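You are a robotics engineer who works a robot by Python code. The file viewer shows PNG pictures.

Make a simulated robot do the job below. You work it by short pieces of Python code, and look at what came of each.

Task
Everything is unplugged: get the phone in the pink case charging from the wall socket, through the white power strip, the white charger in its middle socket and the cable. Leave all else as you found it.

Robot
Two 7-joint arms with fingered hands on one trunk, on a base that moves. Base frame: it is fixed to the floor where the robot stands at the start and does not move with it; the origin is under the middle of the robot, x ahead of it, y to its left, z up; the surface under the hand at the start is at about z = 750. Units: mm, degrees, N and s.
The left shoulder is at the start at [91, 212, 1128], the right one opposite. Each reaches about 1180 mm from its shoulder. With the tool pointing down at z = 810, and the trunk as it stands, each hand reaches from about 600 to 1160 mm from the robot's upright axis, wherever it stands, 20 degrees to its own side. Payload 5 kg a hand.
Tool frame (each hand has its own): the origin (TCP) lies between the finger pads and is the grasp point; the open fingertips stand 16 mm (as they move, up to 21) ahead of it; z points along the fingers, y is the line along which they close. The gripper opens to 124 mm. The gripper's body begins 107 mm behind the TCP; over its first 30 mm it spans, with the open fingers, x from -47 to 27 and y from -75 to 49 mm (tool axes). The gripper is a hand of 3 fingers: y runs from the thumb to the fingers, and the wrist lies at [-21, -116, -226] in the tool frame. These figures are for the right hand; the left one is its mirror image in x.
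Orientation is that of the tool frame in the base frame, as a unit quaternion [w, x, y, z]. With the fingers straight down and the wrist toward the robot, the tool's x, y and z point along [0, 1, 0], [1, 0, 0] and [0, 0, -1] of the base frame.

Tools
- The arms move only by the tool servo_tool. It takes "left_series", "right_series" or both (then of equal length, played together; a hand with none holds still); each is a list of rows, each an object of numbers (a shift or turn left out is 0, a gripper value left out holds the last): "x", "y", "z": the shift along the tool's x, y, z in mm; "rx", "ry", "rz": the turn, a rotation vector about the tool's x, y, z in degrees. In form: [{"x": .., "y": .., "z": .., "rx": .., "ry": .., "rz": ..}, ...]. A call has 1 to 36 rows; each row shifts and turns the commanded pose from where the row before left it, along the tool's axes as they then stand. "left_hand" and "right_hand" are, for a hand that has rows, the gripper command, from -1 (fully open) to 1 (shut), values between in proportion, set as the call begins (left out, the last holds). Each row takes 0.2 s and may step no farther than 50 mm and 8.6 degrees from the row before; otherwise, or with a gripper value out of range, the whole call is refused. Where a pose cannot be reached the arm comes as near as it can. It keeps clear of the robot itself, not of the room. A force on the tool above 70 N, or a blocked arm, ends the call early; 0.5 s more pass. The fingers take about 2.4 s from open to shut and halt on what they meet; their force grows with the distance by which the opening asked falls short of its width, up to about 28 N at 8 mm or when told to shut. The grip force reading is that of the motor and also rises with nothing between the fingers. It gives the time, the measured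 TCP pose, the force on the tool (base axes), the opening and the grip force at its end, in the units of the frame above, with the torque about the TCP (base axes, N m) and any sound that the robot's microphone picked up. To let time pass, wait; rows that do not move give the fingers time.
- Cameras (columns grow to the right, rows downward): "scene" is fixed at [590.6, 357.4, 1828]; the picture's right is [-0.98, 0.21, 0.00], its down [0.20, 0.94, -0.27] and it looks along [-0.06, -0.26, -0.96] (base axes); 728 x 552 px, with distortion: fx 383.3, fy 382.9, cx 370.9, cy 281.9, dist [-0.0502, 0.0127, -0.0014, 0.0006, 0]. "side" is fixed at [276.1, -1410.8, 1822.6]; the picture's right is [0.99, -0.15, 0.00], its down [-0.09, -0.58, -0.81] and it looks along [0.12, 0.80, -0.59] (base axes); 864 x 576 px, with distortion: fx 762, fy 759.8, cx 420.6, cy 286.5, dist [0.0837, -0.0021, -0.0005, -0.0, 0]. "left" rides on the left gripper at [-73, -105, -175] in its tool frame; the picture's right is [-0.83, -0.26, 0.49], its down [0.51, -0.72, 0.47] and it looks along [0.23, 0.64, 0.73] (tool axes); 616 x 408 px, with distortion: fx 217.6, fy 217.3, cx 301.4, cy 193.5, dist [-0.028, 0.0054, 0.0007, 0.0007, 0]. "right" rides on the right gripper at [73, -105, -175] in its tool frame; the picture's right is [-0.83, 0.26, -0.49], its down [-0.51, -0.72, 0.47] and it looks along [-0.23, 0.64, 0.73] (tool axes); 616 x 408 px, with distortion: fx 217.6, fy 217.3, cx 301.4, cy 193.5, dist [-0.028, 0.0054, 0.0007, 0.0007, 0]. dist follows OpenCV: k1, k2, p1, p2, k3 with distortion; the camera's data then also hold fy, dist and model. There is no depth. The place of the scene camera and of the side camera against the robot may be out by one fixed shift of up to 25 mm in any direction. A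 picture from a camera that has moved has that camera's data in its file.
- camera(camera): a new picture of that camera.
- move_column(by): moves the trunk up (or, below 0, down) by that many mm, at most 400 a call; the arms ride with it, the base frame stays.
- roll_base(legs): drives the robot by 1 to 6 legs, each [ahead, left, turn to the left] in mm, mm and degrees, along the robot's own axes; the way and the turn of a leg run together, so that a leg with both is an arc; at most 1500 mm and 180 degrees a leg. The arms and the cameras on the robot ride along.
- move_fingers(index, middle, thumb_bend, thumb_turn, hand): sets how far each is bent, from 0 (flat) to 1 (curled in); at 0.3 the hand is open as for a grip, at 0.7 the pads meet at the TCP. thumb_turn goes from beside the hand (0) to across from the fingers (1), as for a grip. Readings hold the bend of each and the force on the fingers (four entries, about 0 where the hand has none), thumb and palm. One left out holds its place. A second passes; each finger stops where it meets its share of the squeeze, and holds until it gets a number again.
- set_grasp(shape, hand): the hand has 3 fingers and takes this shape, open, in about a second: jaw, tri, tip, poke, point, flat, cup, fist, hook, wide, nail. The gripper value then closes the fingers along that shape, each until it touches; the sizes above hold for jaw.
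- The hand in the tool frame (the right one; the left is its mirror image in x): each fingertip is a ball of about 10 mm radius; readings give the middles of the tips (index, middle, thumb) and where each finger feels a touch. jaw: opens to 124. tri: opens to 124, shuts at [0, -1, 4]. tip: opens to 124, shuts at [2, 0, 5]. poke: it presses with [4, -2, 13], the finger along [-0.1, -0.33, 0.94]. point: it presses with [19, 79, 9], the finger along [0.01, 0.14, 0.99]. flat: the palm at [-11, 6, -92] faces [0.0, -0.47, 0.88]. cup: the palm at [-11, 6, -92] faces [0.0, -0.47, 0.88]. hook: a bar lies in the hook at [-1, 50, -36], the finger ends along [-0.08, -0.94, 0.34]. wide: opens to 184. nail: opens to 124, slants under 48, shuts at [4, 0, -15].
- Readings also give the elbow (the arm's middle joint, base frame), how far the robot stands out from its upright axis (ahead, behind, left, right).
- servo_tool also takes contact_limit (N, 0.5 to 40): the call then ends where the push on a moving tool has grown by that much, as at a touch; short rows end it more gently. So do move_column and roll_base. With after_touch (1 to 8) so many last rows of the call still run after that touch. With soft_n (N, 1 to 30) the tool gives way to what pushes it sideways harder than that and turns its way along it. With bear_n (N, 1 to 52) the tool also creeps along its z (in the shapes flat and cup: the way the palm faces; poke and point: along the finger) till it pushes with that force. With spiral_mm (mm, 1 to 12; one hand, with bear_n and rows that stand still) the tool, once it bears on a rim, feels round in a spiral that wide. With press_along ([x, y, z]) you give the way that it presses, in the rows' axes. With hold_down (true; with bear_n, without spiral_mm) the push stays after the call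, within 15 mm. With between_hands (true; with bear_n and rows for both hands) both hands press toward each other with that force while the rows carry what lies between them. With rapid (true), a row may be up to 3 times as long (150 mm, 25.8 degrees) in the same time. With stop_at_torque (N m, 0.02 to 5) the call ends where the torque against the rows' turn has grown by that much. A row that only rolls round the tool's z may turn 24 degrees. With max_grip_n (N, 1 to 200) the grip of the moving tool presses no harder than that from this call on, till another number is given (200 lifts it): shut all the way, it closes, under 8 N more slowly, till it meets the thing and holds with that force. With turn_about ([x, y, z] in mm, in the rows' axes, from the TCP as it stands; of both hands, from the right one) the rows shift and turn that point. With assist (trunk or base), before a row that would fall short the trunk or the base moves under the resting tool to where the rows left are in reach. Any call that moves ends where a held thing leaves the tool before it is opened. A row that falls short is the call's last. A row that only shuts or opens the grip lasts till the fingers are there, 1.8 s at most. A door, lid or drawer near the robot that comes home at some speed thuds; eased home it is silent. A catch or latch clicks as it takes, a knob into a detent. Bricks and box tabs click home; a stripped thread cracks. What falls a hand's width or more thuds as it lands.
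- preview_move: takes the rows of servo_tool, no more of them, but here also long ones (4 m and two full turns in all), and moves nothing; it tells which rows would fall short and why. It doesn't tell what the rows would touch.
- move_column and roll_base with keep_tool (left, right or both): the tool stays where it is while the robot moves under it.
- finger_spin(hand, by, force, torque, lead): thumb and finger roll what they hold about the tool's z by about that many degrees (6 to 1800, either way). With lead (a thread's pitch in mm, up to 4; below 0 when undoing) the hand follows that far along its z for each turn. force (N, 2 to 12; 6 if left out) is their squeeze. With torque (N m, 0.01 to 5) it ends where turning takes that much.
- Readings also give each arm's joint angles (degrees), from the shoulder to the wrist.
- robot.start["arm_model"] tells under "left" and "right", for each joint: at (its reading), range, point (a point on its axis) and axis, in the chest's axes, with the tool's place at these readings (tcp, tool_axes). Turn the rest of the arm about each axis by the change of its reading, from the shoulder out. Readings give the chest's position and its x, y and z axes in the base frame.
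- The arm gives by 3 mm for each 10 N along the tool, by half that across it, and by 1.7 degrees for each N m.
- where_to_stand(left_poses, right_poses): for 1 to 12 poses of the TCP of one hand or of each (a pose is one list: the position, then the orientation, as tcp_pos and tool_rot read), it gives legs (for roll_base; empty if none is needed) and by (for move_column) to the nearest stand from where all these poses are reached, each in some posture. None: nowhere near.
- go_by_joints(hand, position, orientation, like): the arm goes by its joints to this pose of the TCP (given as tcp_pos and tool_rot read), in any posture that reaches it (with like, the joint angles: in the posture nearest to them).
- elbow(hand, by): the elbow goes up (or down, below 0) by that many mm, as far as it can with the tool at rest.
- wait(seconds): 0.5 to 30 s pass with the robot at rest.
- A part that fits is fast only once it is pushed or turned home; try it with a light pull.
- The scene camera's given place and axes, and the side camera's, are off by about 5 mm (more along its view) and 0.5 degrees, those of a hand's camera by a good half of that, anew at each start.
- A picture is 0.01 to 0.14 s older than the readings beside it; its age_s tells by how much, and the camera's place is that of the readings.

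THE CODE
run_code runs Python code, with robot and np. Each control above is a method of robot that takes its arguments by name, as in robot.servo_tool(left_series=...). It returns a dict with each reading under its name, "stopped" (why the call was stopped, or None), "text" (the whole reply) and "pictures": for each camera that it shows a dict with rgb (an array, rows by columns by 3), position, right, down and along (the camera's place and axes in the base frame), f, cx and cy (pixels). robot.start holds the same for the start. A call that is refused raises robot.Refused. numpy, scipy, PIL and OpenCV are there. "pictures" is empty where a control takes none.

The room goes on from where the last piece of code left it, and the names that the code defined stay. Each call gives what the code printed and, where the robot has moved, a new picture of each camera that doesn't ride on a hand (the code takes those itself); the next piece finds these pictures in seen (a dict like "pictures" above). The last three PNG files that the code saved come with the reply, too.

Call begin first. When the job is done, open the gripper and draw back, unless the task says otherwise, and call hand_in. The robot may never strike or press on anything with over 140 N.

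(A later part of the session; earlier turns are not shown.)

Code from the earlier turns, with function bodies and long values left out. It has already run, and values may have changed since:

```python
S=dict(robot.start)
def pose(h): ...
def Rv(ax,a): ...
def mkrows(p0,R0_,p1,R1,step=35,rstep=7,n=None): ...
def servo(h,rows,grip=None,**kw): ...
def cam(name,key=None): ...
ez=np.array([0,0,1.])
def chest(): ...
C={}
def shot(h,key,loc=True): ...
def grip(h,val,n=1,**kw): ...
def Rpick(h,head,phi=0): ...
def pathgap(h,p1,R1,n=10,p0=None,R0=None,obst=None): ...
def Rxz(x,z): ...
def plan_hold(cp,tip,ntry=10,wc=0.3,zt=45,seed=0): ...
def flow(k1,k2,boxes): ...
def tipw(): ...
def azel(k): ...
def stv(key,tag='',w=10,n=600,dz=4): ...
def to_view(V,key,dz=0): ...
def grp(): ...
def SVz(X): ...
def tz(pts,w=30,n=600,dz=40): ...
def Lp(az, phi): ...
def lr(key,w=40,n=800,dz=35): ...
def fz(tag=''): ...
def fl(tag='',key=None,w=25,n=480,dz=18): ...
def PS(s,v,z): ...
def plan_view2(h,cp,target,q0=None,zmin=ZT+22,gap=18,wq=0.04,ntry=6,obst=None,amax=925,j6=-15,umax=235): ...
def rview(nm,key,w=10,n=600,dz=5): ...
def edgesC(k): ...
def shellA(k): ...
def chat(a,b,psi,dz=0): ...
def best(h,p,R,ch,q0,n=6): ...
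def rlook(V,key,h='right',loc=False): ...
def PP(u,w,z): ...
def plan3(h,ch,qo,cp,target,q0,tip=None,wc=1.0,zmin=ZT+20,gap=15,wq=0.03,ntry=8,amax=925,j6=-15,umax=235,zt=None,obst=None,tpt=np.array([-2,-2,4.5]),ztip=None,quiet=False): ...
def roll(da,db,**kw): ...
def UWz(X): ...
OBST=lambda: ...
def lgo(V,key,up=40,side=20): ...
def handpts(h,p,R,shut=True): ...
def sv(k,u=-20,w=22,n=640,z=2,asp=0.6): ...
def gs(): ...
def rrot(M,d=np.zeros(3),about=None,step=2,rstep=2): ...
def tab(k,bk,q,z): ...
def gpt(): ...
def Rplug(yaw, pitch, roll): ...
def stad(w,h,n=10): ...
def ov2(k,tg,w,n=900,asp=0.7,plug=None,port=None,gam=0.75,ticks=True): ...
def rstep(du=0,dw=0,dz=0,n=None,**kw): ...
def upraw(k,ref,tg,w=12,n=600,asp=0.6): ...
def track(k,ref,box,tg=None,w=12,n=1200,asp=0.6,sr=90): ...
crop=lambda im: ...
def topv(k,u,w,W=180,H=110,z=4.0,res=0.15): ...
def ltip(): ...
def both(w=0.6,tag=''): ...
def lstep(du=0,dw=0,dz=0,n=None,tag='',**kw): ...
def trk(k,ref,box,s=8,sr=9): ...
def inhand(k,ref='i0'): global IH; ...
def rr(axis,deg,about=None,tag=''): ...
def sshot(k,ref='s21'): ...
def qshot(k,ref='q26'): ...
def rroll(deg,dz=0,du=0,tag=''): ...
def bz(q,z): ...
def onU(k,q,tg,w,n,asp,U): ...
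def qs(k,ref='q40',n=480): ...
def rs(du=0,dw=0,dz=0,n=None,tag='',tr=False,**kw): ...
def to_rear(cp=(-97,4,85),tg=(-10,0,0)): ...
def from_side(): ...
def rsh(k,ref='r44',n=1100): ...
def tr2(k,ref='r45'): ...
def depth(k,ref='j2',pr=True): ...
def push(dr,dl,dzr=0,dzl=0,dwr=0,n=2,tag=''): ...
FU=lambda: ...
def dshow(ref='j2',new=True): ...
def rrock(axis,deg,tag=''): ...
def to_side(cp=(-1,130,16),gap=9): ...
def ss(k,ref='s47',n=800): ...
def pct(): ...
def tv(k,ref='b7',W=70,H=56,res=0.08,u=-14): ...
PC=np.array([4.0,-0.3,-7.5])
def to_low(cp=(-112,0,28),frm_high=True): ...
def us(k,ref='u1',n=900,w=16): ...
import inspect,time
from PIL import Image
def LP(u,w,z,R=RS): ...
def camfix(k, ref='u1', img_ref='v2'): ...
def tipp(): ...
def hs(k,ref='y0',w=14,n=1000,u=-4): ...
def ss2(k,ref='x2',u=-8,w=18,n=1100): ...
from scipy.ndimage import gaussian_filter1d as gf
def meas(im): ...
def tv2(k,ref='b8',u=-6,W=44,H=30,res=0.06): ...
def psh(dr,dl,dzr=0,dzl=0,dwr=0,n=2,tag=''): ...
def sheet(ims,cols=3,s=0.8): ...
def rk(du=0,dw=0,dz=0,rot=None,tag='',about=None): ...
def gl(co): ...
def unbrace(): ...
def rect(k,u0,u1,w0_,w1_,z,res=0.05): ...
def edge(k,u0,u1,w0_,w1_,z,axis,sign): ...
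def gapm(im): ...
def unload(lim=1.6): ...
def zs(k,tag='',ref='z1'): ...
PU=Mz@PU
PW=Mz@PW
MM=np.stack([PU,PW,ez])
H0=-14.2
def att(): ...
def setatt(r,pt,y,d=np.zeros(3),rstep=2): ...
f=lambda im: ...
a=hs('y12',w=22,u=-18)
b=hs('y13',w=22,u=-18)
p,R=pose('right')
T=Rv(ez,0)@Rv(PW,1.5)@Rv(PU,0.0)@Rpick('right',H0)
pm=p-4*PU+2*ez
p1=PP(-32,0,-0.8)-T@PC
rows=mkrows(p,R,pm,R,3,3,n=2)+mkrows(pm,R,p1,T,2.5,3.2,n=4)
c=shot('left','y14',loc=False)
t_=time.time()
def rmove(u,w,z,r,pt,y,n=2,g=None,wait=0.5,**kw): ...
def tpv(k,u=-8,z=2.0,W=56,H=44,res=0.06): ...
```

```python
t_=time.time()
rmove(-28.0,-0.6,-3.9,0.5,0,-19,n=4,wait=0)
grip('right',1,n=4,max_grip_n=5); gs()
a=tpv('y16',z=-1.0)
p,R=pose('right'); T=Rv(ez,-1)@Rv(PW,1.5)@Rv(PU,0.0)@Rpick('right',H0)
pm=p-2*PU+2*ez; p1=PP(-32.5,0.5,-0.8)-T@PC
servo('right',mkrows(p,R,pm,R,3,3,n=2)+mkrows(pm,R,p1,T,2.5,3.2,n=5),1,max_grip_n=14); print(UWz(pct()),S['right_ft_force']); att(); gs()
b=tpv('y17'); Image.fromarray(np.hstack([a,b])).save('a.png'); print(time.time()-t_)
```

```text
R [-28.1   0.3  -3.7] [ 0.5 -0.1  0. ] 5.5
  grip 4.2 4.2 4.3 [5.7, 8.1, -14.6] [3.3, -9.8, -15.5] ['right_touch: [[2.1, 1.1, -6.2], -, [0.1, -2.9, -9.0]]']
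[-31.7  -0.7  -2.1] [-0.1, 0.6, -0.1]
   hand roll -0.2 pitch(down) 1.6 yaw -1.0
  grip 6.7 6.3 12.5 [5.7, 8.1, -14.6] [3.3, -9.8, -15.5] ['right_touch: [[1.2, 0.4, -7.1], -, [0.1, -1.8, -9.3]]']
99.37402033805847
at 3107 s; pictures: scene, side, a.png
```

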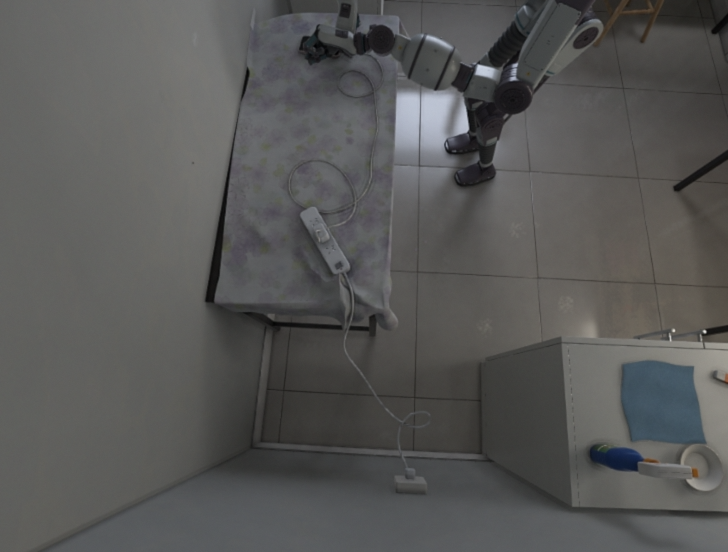

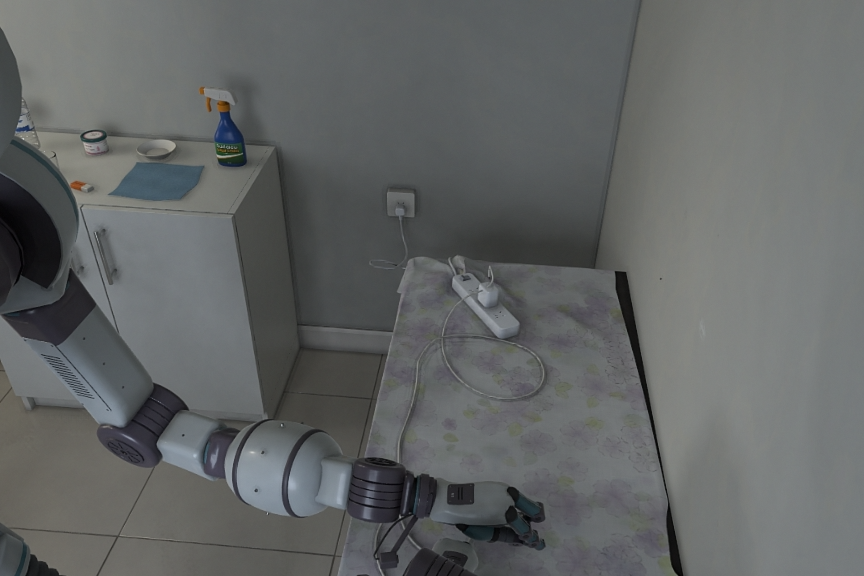

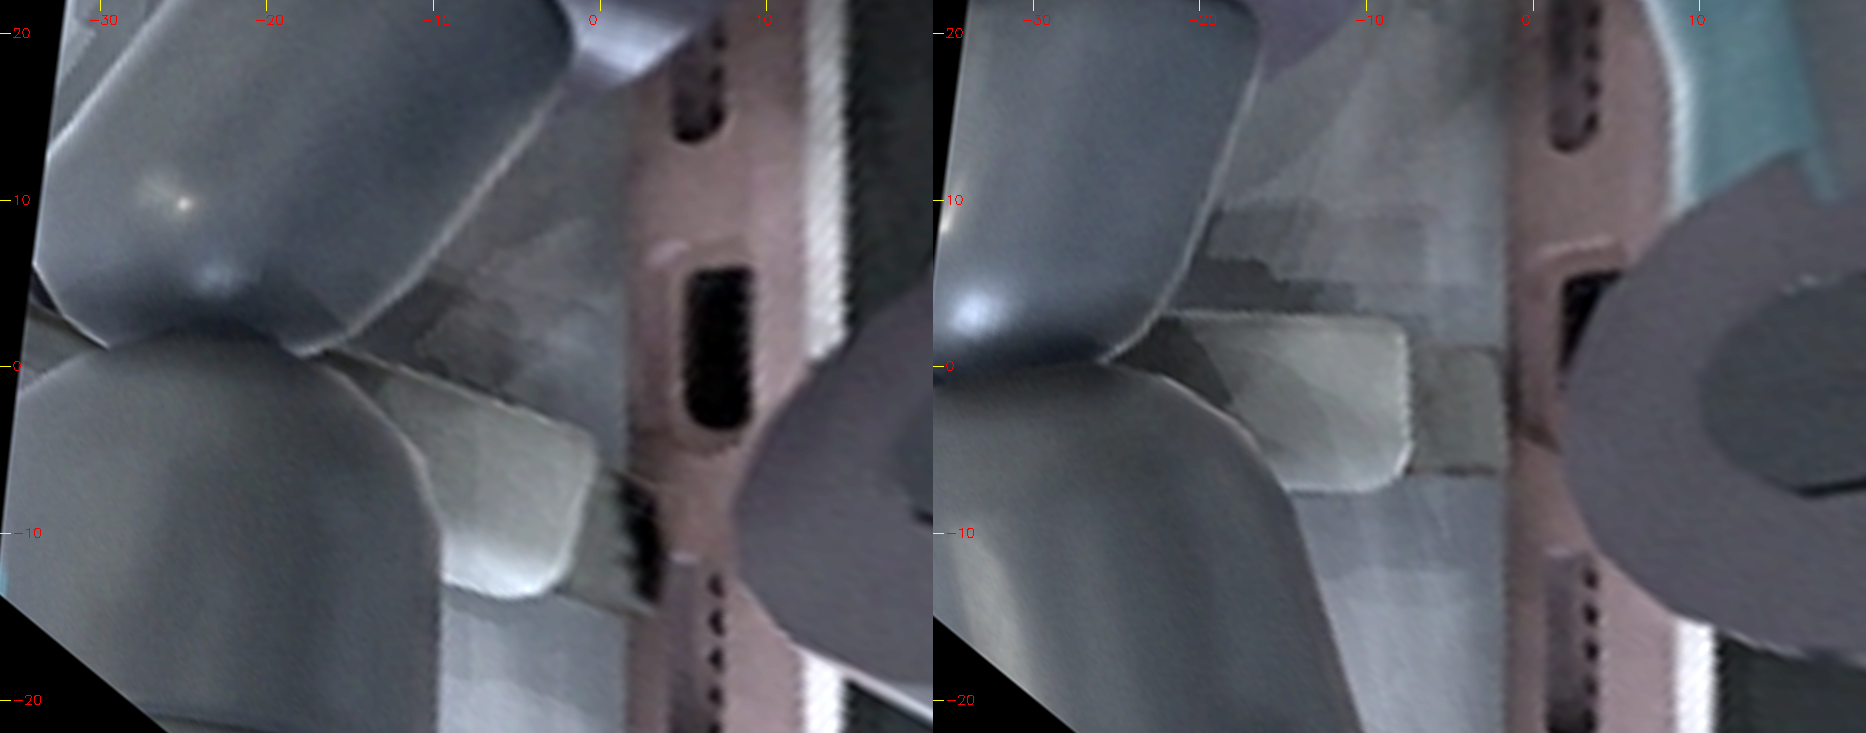

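```python
t_=time.time()
p,R=pose('right'); TP=R.T@(pct()+29*PU+0.8*ez-p)
rrot(Rv(ez,1.2)@Rv(PW,1.0)@Rv(PU,2.8),d=3.4*PW+2.0*PU+0.4*ez,about=tipp(),step=1.6,rstep=1.5)
c=shot('left','y18',loc=False); C['y18']=dict(C['y8'],rgb=c['rgb'])
print(UWz(pct()),S['right_ft_force']); att(); gs()
Image.fromarray(topv('y18',-4,0,W=44,H=36,z=2.0,res=0.045)).save('a.png'); print(time.time()-t_)
```

```text
[-30.2   1.7  -1.4] [0.0, 0.4, -0.3]
   hand roll 2.4 pitch(down) 2.5 yaw 0.1
  grip 9.7 9.0 14.4 [5.7, 8.1, -14.6] [3.1, -8.5, -16.2] ['right_touch: [[1.8, 1.0, -7.5], -, [0.0, -3.1, -8.5]]']
33.19227910041809
at 3110 s; pictures: scene, side, a.png
```

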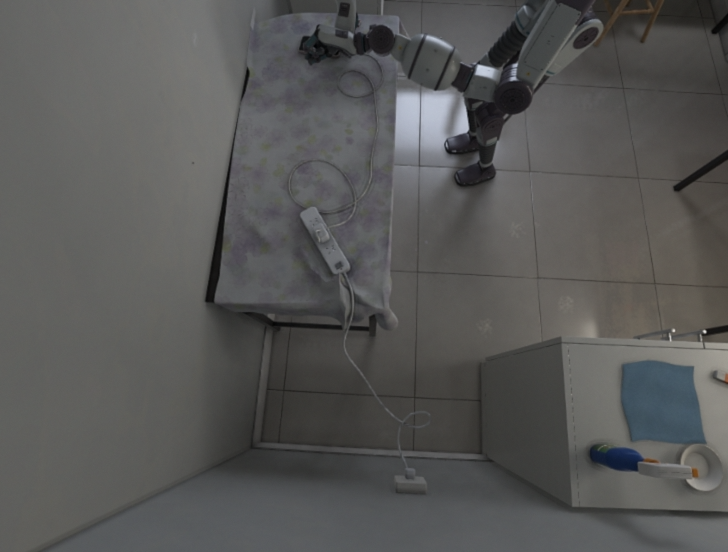

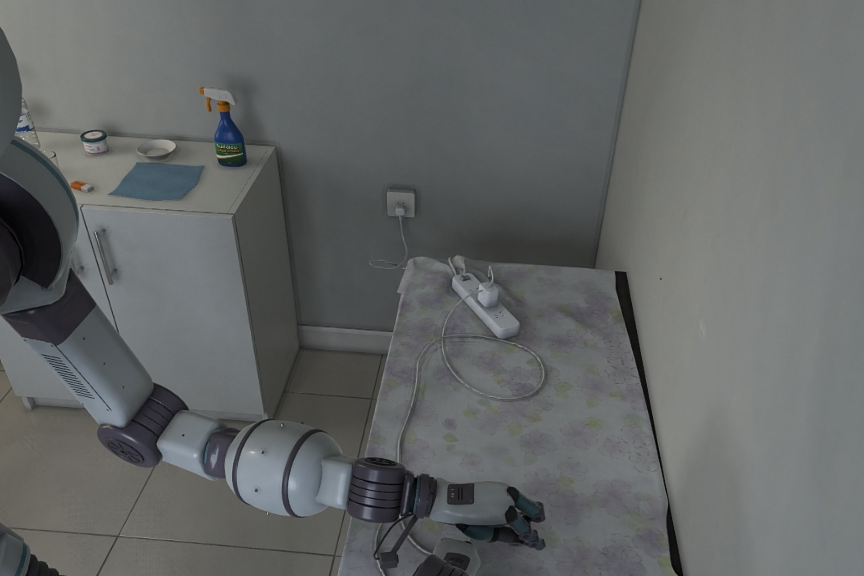

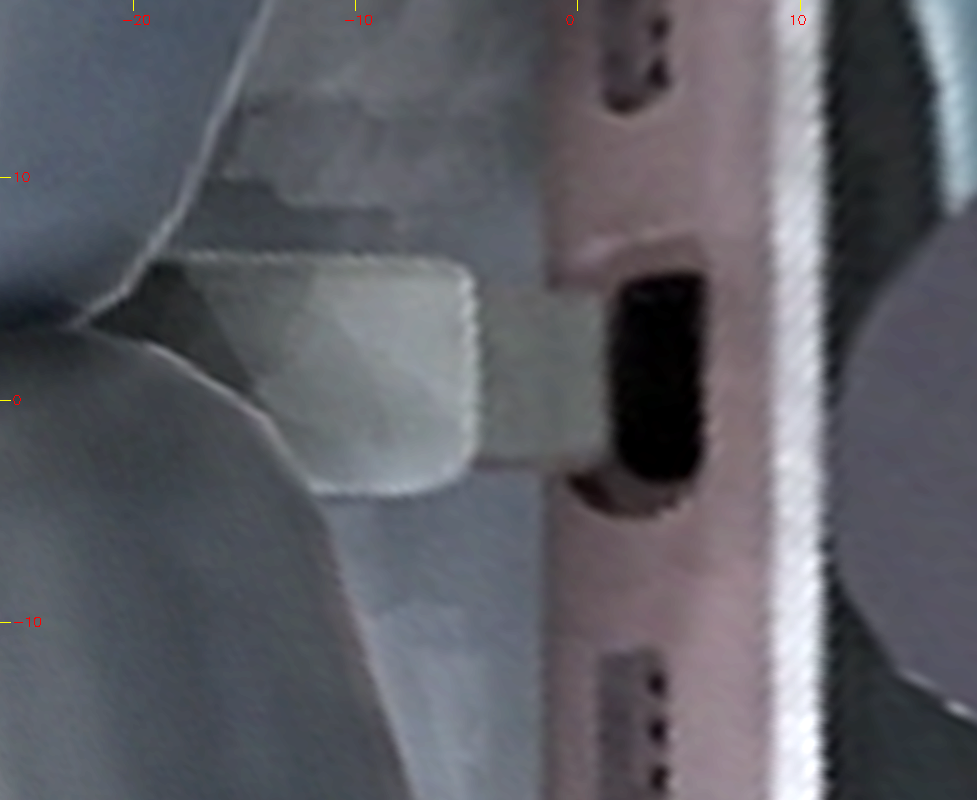

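```python
t_=time.time()
rrot(Rv(PU,1.6),about=tipp(),step=1.6,rstep=1.5)
c1=shot('left','y19',loc=False); C['y19']=dict(C['y8'],rgb=c1['rgb'])
print(UWz(pct()),S['right_ft_force']); att(); gs()
print('rim',edge('y19',10,12.5,-15,15,2,'u',-1),'left',edge('y19',-17,-7,5.5,7.8,2,'w',-1),'right',edge('y19',-11,-8,-5.4,-3.2,2,'w',1),'front',edge('y19',-5.6,-3.4,-1.4,3.8,2,'u',-1),'portL',edge('y19',3,5,4.8,6.6,2,'w',-1),'portR',edge('y19',3,4.6,-4.6,-2.8,2,'w',1))
Image.fromarray(topv('y19',-4,0,W=44,H=36,z=2.0,res=0.045)).save('a.png'); print(time.time()-t_)
```

```text
[-29.9   1.7  -1.6] [-0.5, -0.3, 0.8]
   hand roll 4.3 pitch(down) 2.4 yaw 0.2
  grip 9.6 8.9 13.7 [5.7, 8.1, -14.6] [3.1, -8.5, -16.2] ['right_touch: [[2.6, 1.2, -6.4], -, [0.0, -2.0, -9.2]]']
rim (-0.46, 10.97, 0.07) left (-2.07, 6.41, 0.03) right (-1.35, -4.37, 0.03) front (-2.08, -4.41, 0.05) portL (-33.71, 6.08, 0.45) portR (-3.41, -3.5, 0.6)
26.067759037017822
at 3113 s; pictures: scene, side, a.png
```

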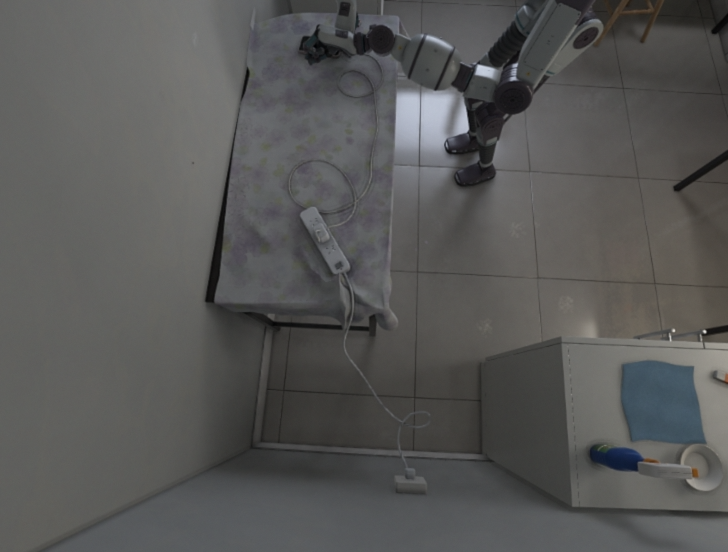

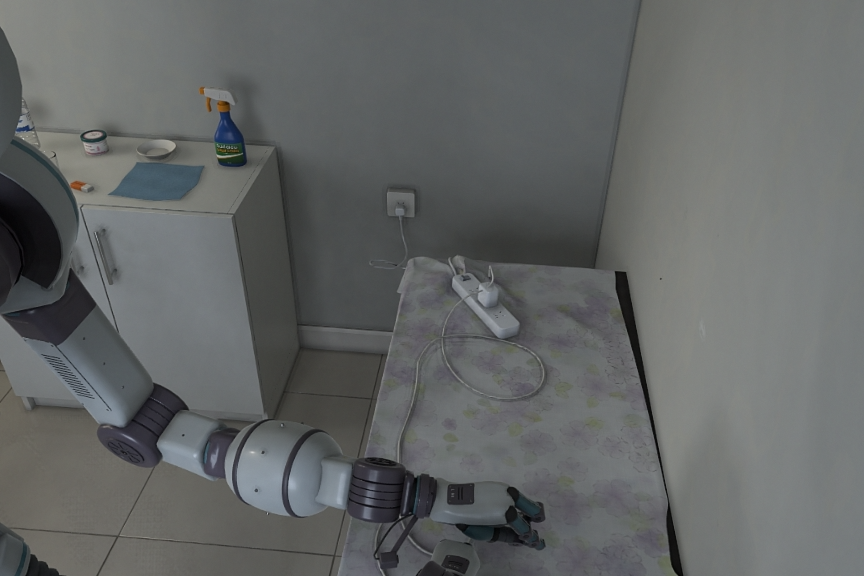

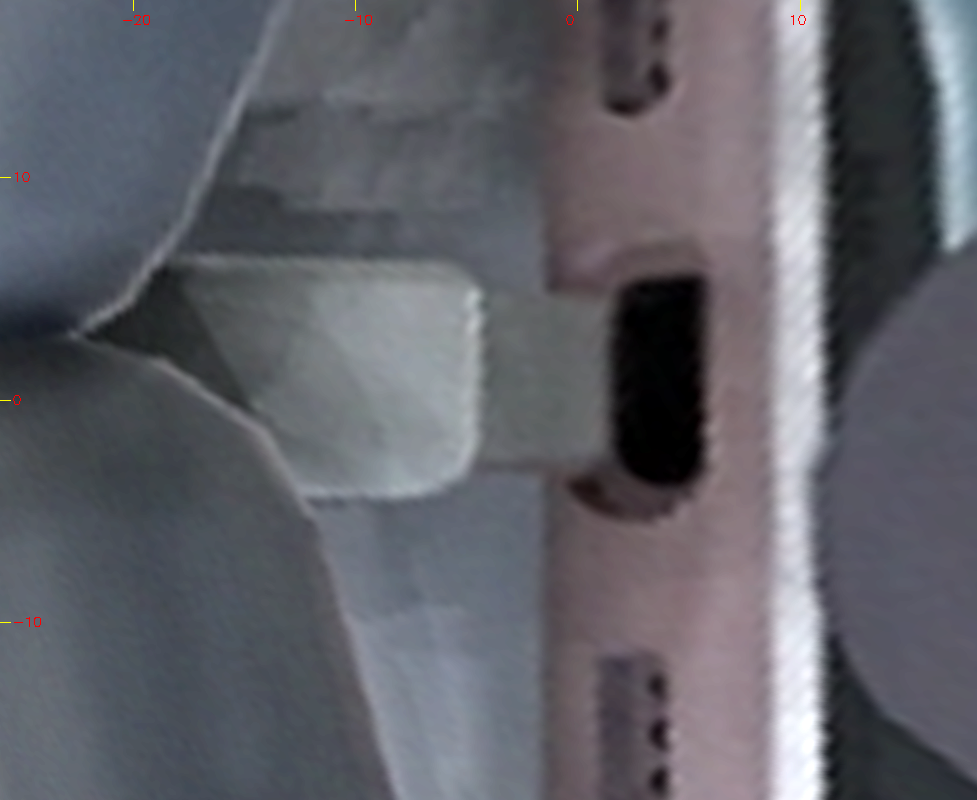

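```python
t_=time.time()
def lpath(wps):
    p,R=pose('left'); rows=[]
    for (p1,R1,st,rst) in wps:
        rows+=mkrows(p,R,p1,R1,st,rst); p,R=p1,R1
    assert len(rows)<=36; servo('left',rows); p_,R_=pose('left'); print('left rows',len(rows),'err',(MM@(p_-p)).round(1),S['stopped'],S['left_ft_force'])
V1=plan3('left',chest(),S['right_joint angles'],PP(-1,130,16),PP(-5,0,0),[62,13,-58,52,-28,60,39],ntry=1,gap=9,j6=120)
p,R=pose('left'); wa=p+35*PW+10*PU+30*ez; w1=V1[0]+45*ez+15*PW+25*PU
assert pathgap('left',w1,V1[1],p0=wa,R0=R)>10
lpath([(wa,R,25,8),(w1,V1[1],40,8),(V1[0],V1[1],15,8)])
shot('left','x20',loc=False); print(UWz(C['x20']['position']),UWz(pct())); gs()
def sshow(k): return ov2(k,PP(-8,1,0),18,n=1100,asp=0.45,gam=0.7)
Image.fromarray(sshow('x20')).save('a.png'); print(time.time()-t_)
```

```text
cost 0 cam [ -1. 130.  16.] tcp [153. -14.  58.] z [ 0.63 -0.64 -0.43] y [-0.12 -0.63  0.77] q [ 63.  12. -58.  51. -28.  59.  38.] gap 42 uv [485.  97.]
path gap 25 zmin 798 amax 805 rot 79
left rows 16 err [-1.1  0.2  0.4] None [0.1, 0.4, 0.1]
[ -2.9 127.5  15.5] [-30.1   1.8  -1.5]
  grip 4.5 4.2 7.3 [6.7, 7.8, -13.4] [3.4, -10.1, -16.1] ['right_touch: [[2.5, 1.6, -7.2], -, [0.2, -2.7, -8.4]]']
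51.48665809631348
at 3119 s; pictures: scene, side, a.png
```

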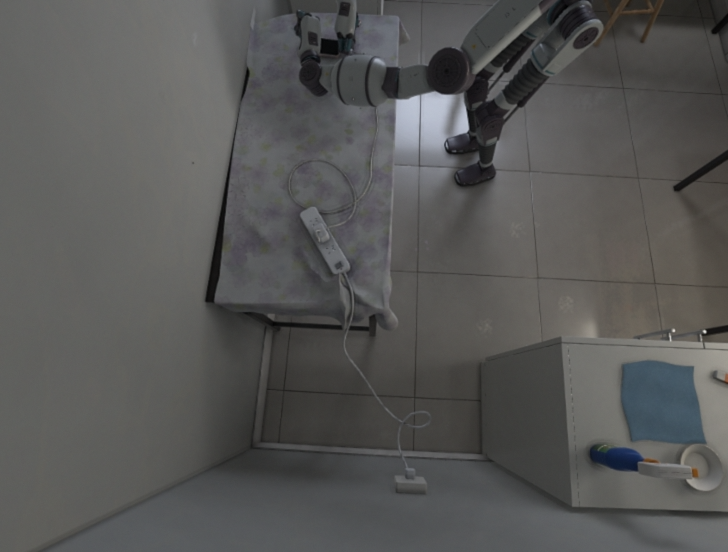

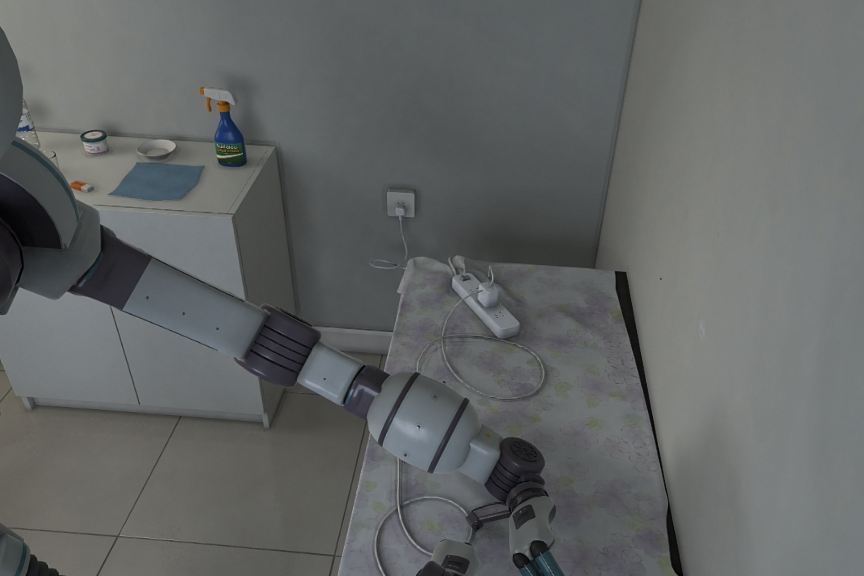

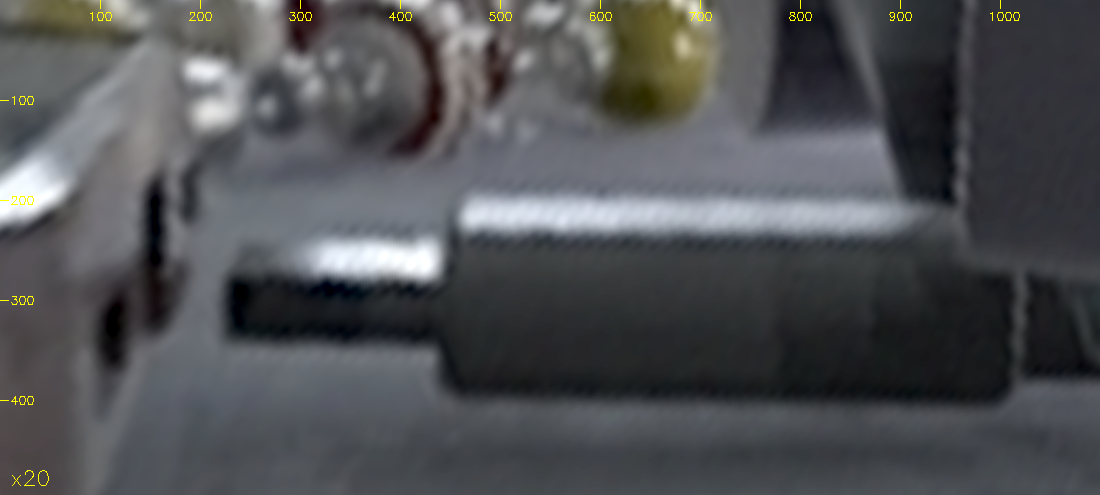

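```python
t_=time.time()
p,R=pose('right'); TP=R.T@(PP(0.0,1.5,-1.0)-p)
M=Rv(PU,4.2); g=tipp(); dd=1.0*ez+(g-p)-M@(g-p)
servo('right',mkrows(np.zeros(3),R,dd,M@R,2,2,n=3),1,max_grip_n=8)
def sq(k,ref='x20'):
    c=cam('left',k); C[k]=dict(C[ref],rgb=c['rgb'])
sq('x21'); print(UWz(pct()),S['right_ft_force']); att(); gs()
Image.fromarray(sshow('x21')).save('a.png'); print(time.time()-t_)
```

```text
[-30.4   1.8   0.3] [0.0, 0.3, 0.0]
   hand roll 8.5 pitch(down) 2.7 yaw 0.2
  grip 5.7 5.4 7.8 [6.7, 7.8, -13.4] [3.4, -10.1, -16.1] ['right_touch: [[1.6, 1.0, -7.1], -, [0.4, -3.7, -8.1]]']
49.16732954978943
at 3122 s; pictures: scene, side, a.png
```

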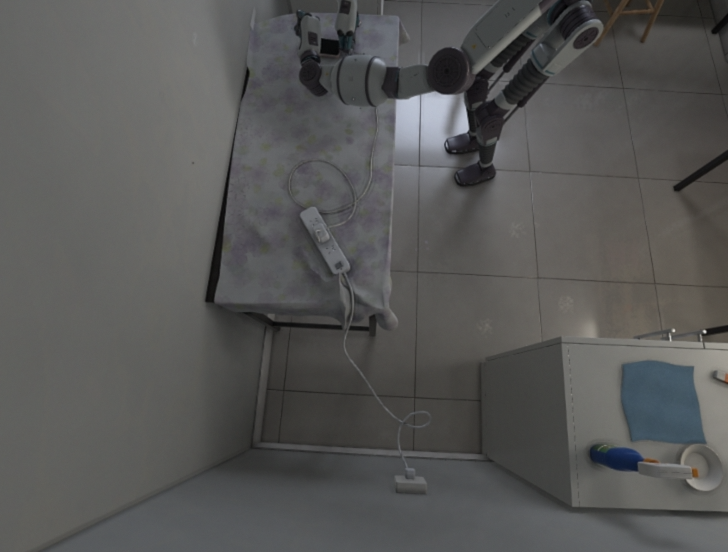

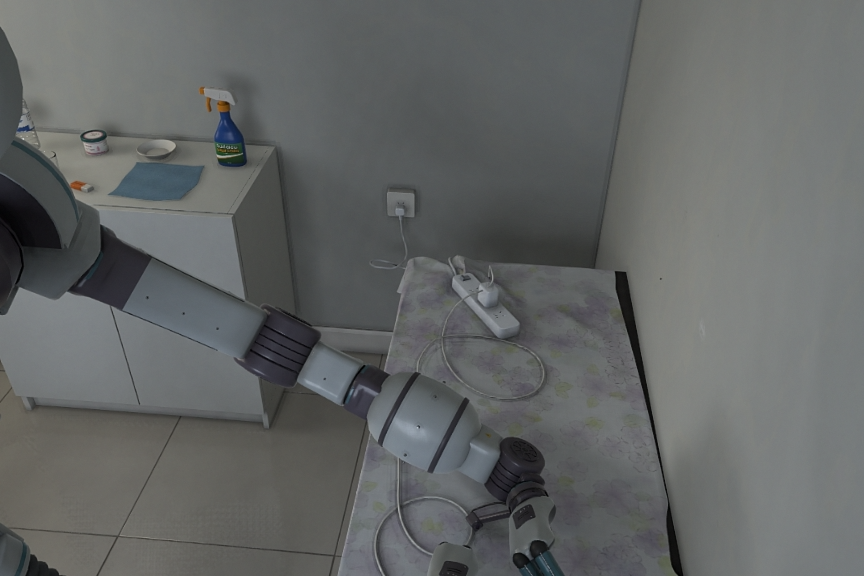

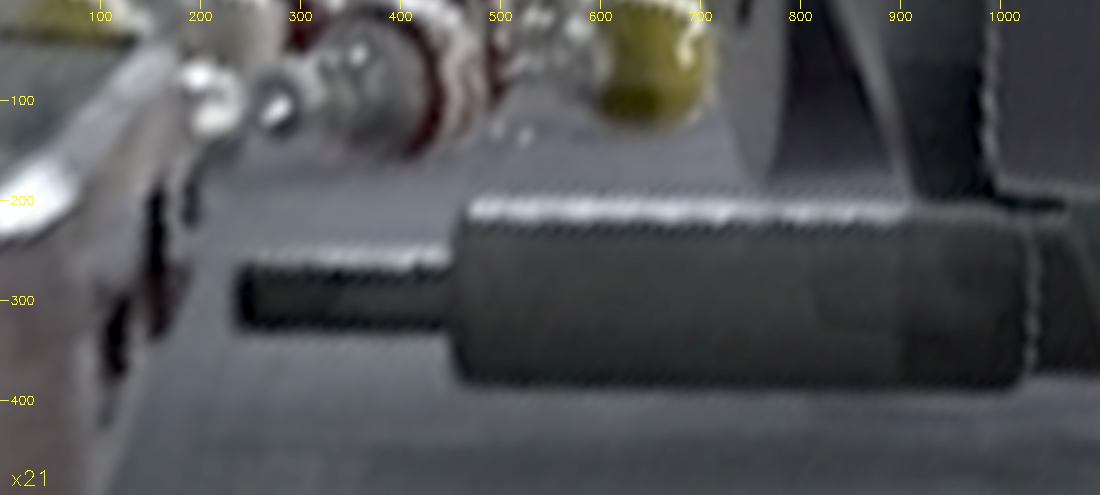

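```python
t_=time.time()
V2=plan3('left',chest(),S['right_joint angles'],PP(-92,1,88),PP(-10,0,0),[30,12,-35,97,-40,-29,50],ntry=1,gap=12,j6=-16)
p,R=pose('right'); M=Rv(PW,0.8); g=tipp(); dd=0.9*ez+1.0*PU+(g-p)-M@(g-p)
servo('right',mkrows(np.zeros(3),R,dd,M@R,2,2,n=2))
sq('x22'); print(UWz(pct()),S['right_ft_force']); att(); gs()
Image.fromarray(sshow('x22')).save('a.png'); print(time.time()-t_)
```

```text
cost 0 cam [-92.   1.  88.] tcp [ 90. 108.  47.] z [ 0.69  0.17 -0.7 ] y [0.7  0.04 0.71] q [ 31.  13. -35.  97. -39. -27.  50.] gap 17 uv [506. 326.]
[-29.9   2.2   0.3] [-0.4, -0.6, 0.1]
   hand roll 8.5 pitch(down) 3.1 yaw 0.1
  grip 6.1 5.4 8.1 [6.4, 6.4, -13.3] [3.4, -10.1, -16.1] ['right_touch: [[2.7, 0.3, -6.6], -, [0.1, -2.7, -8.1]]']
22.624029636383057
at 3125 s; pictures: scene, side, a.png
```

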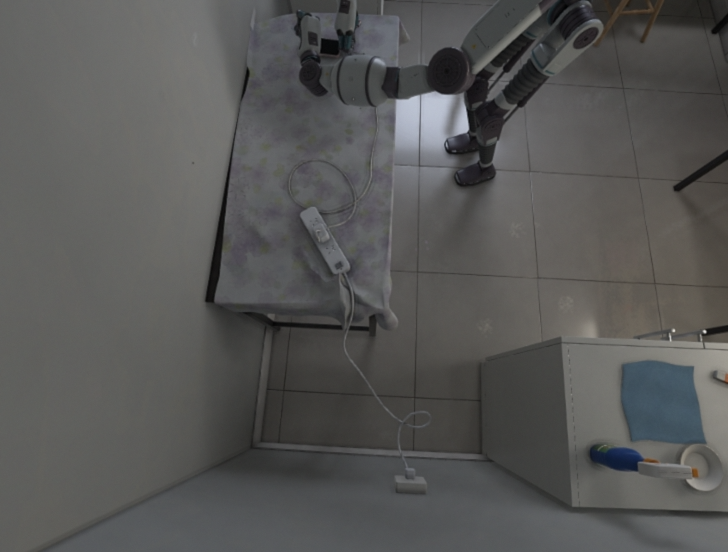

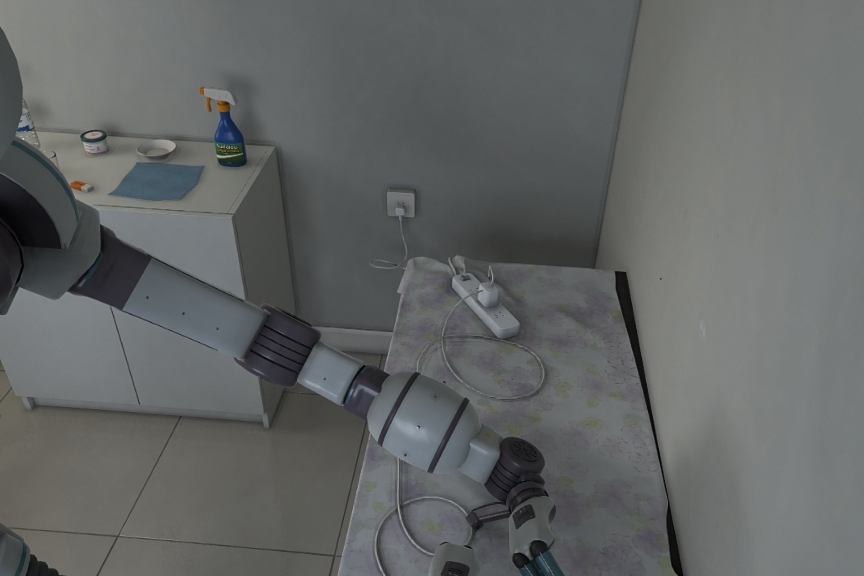

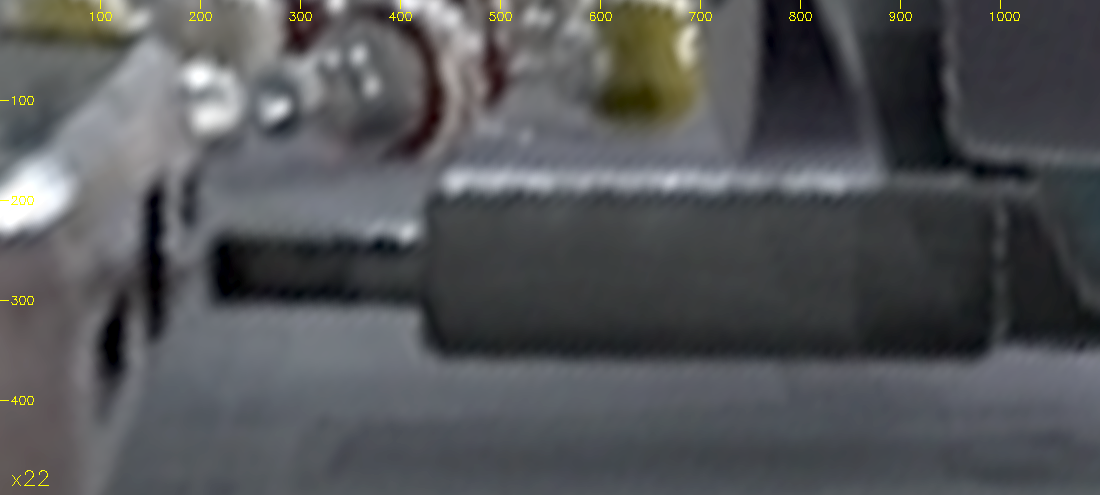

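```python
t_=time.time()
p,R=pose('left'); wa=p+20*PU+8*PW+10*ez; wb=wa+45*ez+10*PW+25*PU; wc=V2[0]+35*PW+10*PU+30*ez
assert pathgap('left',wc,V2[1],p0=wb,R0=R)>10
lpath([(wa,R,15,8),(wb,R,30,8),(wc,V2[1],40,8),(V2[0],V2[1],14,8)])
shot('left','y20',loc=False); print(UWz(C['y20']['position']),UWz(pct())); gs()
Image.fromarray(topv('y20',-4,0,W=44,H=36,z=2.0,res=0.045)).save('a.png'); print(time.time()-t_)
```

```text
path gap 31 zmin 807 amax 825 rot 78
left rows 18 err [-0.3 -0.3  0.3] None [-0.2, 0.1, 0.5]
[-93.1   0.7  90. ] [-29.9   2.7   1.6]
  grip 6.3 6.3 8.3 [6.4, 6.4, -13.3] [3.4, -10.1, -16.1] ['right_touch: [[1.7, 1.8, -6.4], -, [-0.5, -3.1, -7.8]]']
51.694905519485474
at 3131 s; pictures: scene, side, a.png
```

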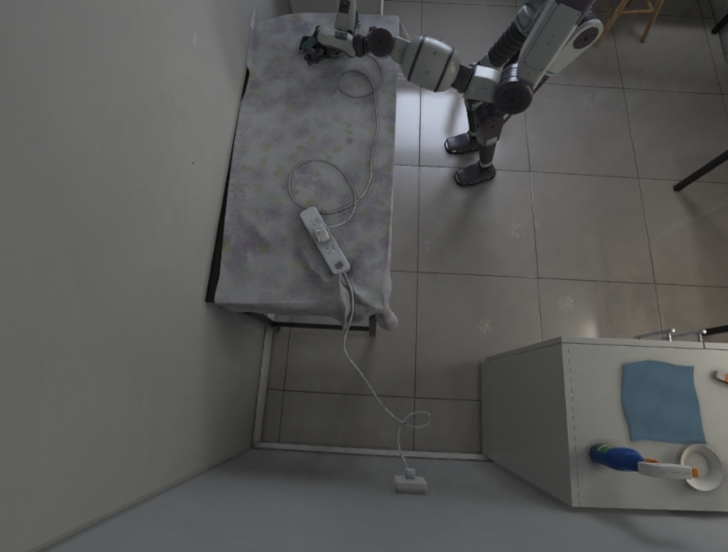

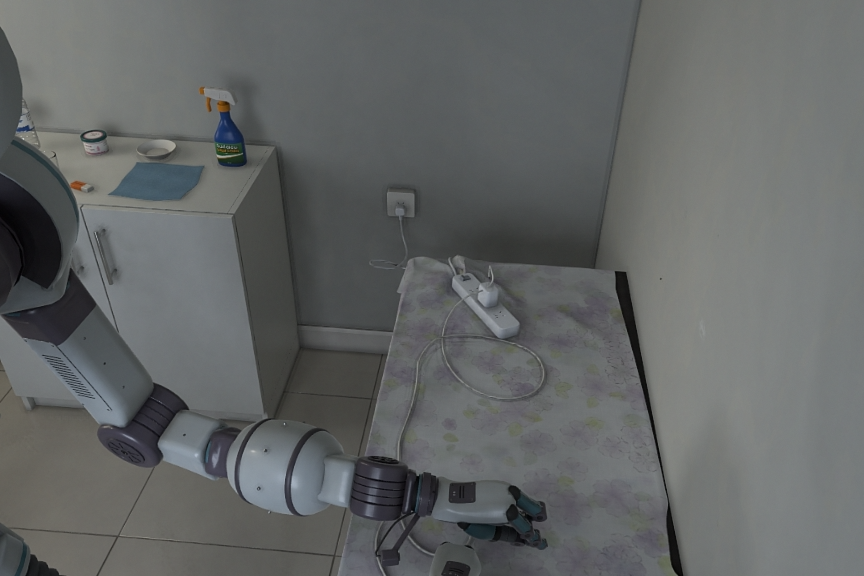

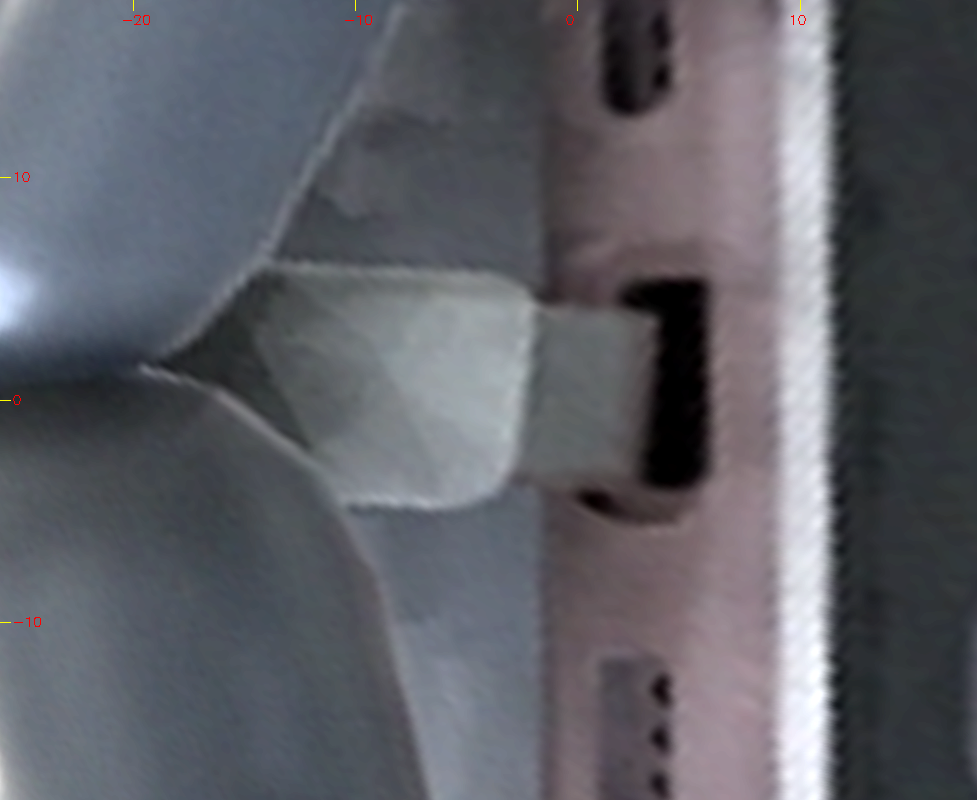

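```python
t_=time.time()
p,R=pose('right'); TP=R.T@(PP(1.2,1.5,1.0)-p)
M=Rv(ez,2.2)@Rv(PU,-1.4); g=tipp(); dd=0.55*PW+(g-p)-M@(g-p)
servo('right',mkrows(np.zeros(3),R,dd,M@R,2,2,n=2))
sq('y21','y20'); print(UWz(pct()),S['right_ft_force']); att(); gs()
def rfit(k,uf=-2.4):
    print('rim',edge(k,10.3,12.8,-15,15,2,'u',-1),'left',edge(k,-12,uf-2.4,5.0,7.4,2,'w',-1),'right',edge(k,-9,uf-3.6,-5.8,-3.4,2,'w',1),'front',edge(k,uf-1.3,uf+1.3,-1.4,3.8,2,'u',-1))
rfit('y21')
Image.fromarray(topv('y21',-4,0,W=44,H=36,z=2.0,res=0.045)).save('a.png'); print(time.time()-t_)
```

```text
[-30.    1.1   2.6] [-0.4, -0.1, 0.0]
   hand roll 7.0 pitch(down) 3.4 yaw 2.5
  grip 6.4 6.4 7.5 [6.4, 6.4, -13.3] [3.4, -10.1, -16.1] ['right_touch: [[0.6, 1.5, -5.7], -, [0.5, -2.6, -7.5]]']
rim (-0.16, 11.01, 0.05) left (-1.18, 6.53, 0.04) right (-0.8, -4.24, 0.03) front (-3.28, -2.61, 0.04)
16.21922516822815
at 3135 s; pictures: scene, side, a.png
```

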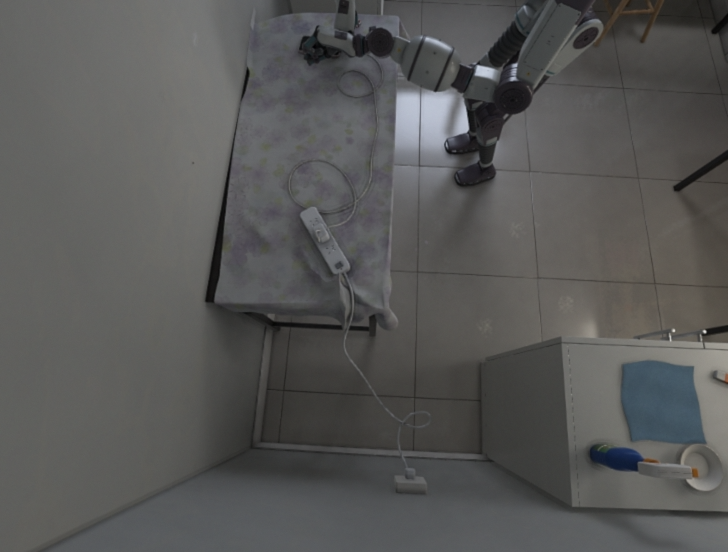

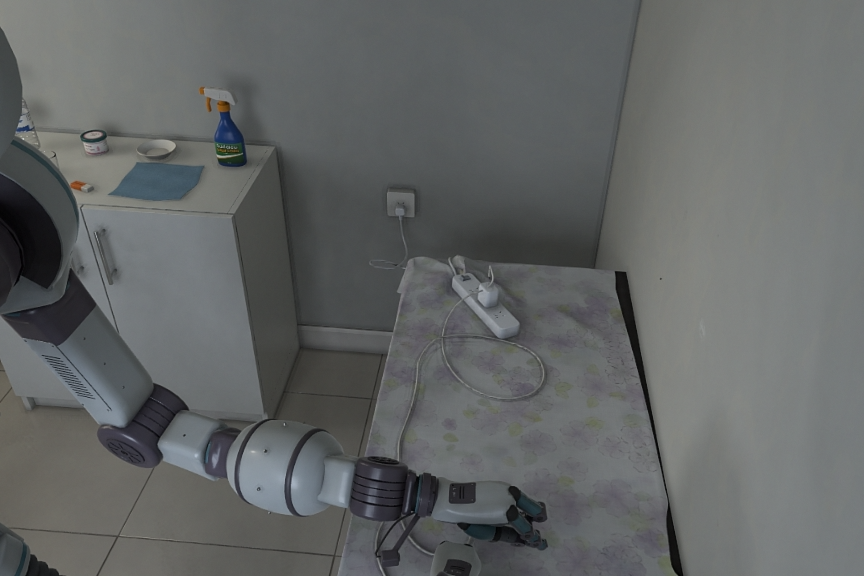

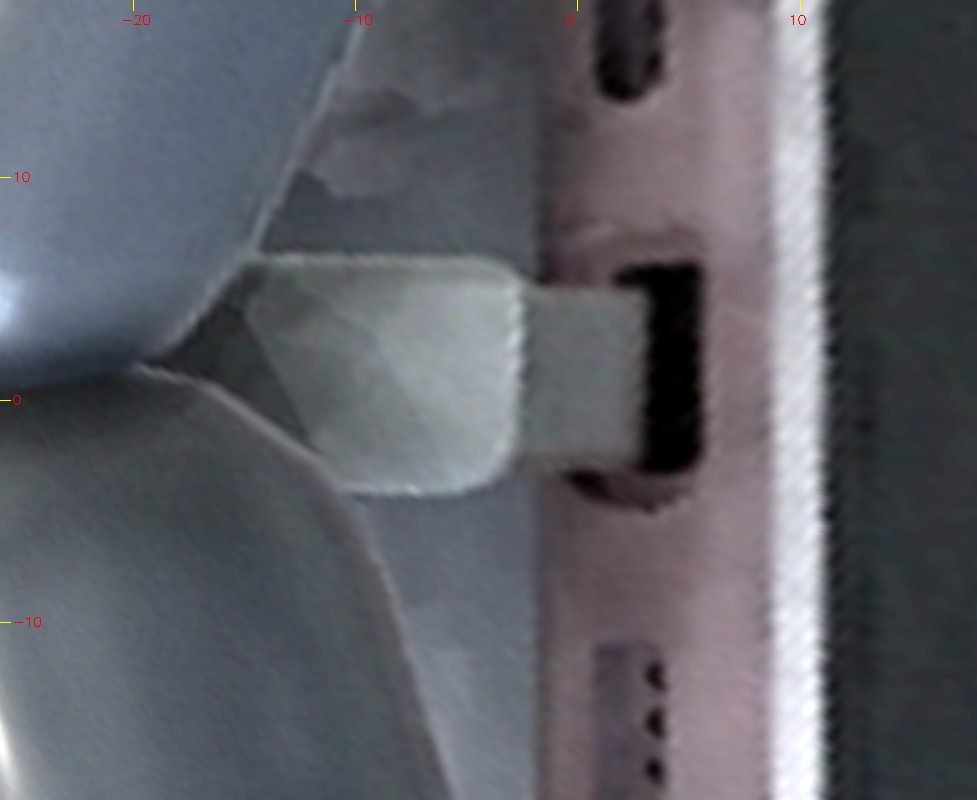

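```python
def rmeas(k):
    r=edge(k,9.8,19,-12,12,2,'u',-1); ru=r[1]
    g,us_,ws_=rect(k,ru-7.3,ru-5.9,-9,11,2); pr=g.mean(1); i0=np.argmin(gf(pr,40)); lo=np.median(pr[i0-40:i0+40])
    def cross(sgn):
        seg=pr[i0::sgn][:135]; hi=np.median(seg[108:122]); j=np.argmax(seg>(lo+hi)/2); return ws_[i0+sgn*j]
    pl,prr=cross(1),cross(-1); pw=(pl+prr)/2
    g,us_,ws_=rect(k,ru-18,ru-11.5,pw-2.4,pw+2.4,2); d=np.gradient(gf(g.mean(0),3)); uf=us_[np.argmin(d)]
    f=edge(k,uf-1,uf+1,pw-2.6,pw+2.6,2,'u',-1); L=edge(k,uf-10,uf-2.4,pw+4.0,pw+6.9,2,'w',-1); Rr=edge(k,uf-6,uf-3.4,pw-6.9,pw-4.0,2,'w',1)
    yaw=L[0]-r[0]; wl=L[1]+np.tan(np.radians(L[0]))*1.5; wc=(wl+Rr[1])/2+np.tan(np.radians(L[0]))*12
    out=dict(dW=round(wc-pw,2),D=round(ru-f[1],2),yaw=round(yaw,1),roll=round(L[0]-f[0],1),rim=ru,pw=round(pw,2),wid=round(wl-Rr[1],2),pwid=round(pl-prr,2)); print(out); return out
for k in ['y19','y20','y21']: m=rmeas(k)
def retouch(dw,dz,droll=0,dyaw=0,back=1.8,fwd=2.6):
    p,R=pose('right'); M=Rv(ez,dyaw)@Rv(PU,droll); g=tipp(); z3=np.zeros(3)
    d1=-back*PU; d2=d1+dw*PW+dz*ez+(g-p)-M@(g-p); d3=d2+fwd*PU
    servo('right',mkrows(z3,R,d1,R,5,5,n=1)+mkrows(d1,R,d2,M@R,5,5,n=1)+mkrows(d2,M@R,d3,M@R,5,5,n=3))
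t_=time.time(); retouch(0.42,-0.35,-1.5,0.8); sq('y22','y20'); print(UWz(pct()),S['right_ft_force']); m=rmeas('y22'); gs()
Image.fromarray(topv('y22',-4,0,W=44,H=36,z=2.0,res=0.045)).save('a.png'); print(time.time()-t_)
```

```text
{'dW': np.float64(-0.24), 'D': 15.33, 'yaw': -0.9, 'roll': -0.3, 'rim': 10.91, 'pw': np.float64(0.8), 'wid': np.float64(10.68), 'pwid': np.float64(9.6)}
{'dW': np.float64(-0.89), 'D': 13.63, 'yaw': -3.0, 'roll': 5.5, 'rim': 11.3, 'pw': np.float64(0.75), 'wid': np.float64(10.77), 'pwid': np.float64(9.5)}
{'dW': np.float64(-0.56), 'D': 13.61, 'yaw': -1.1, 'roll': 2.0, 'rim': 11.01, 'pw': np.float64(1.43), 'wid': np.float64(10.75), 'pwid': np.float64(9.45)}
[-29.4   1.2  -0.1] [-1.2, 0.4, 0.7]
{'dW': np.float64(-0.15), 'D': 13.86, 'yaw': -0.1, 'roll': 0.2, 'rim': 11.23, 'pw': np.float64(1.68), 'wid': np.float64(10.68), 'pwid': np.float64(9.45)}
  grip 6.5 6.8 8.0 [6.4, 6.4, -13.3] [3.4, -10.1, -16.1] ['right_touch: [[1.1, 0.5, -6.3], -, [-1.1, -2.6, -7.4]]']
41.1747465133667
at 3138 s; pictures: scene, side, a.png
```

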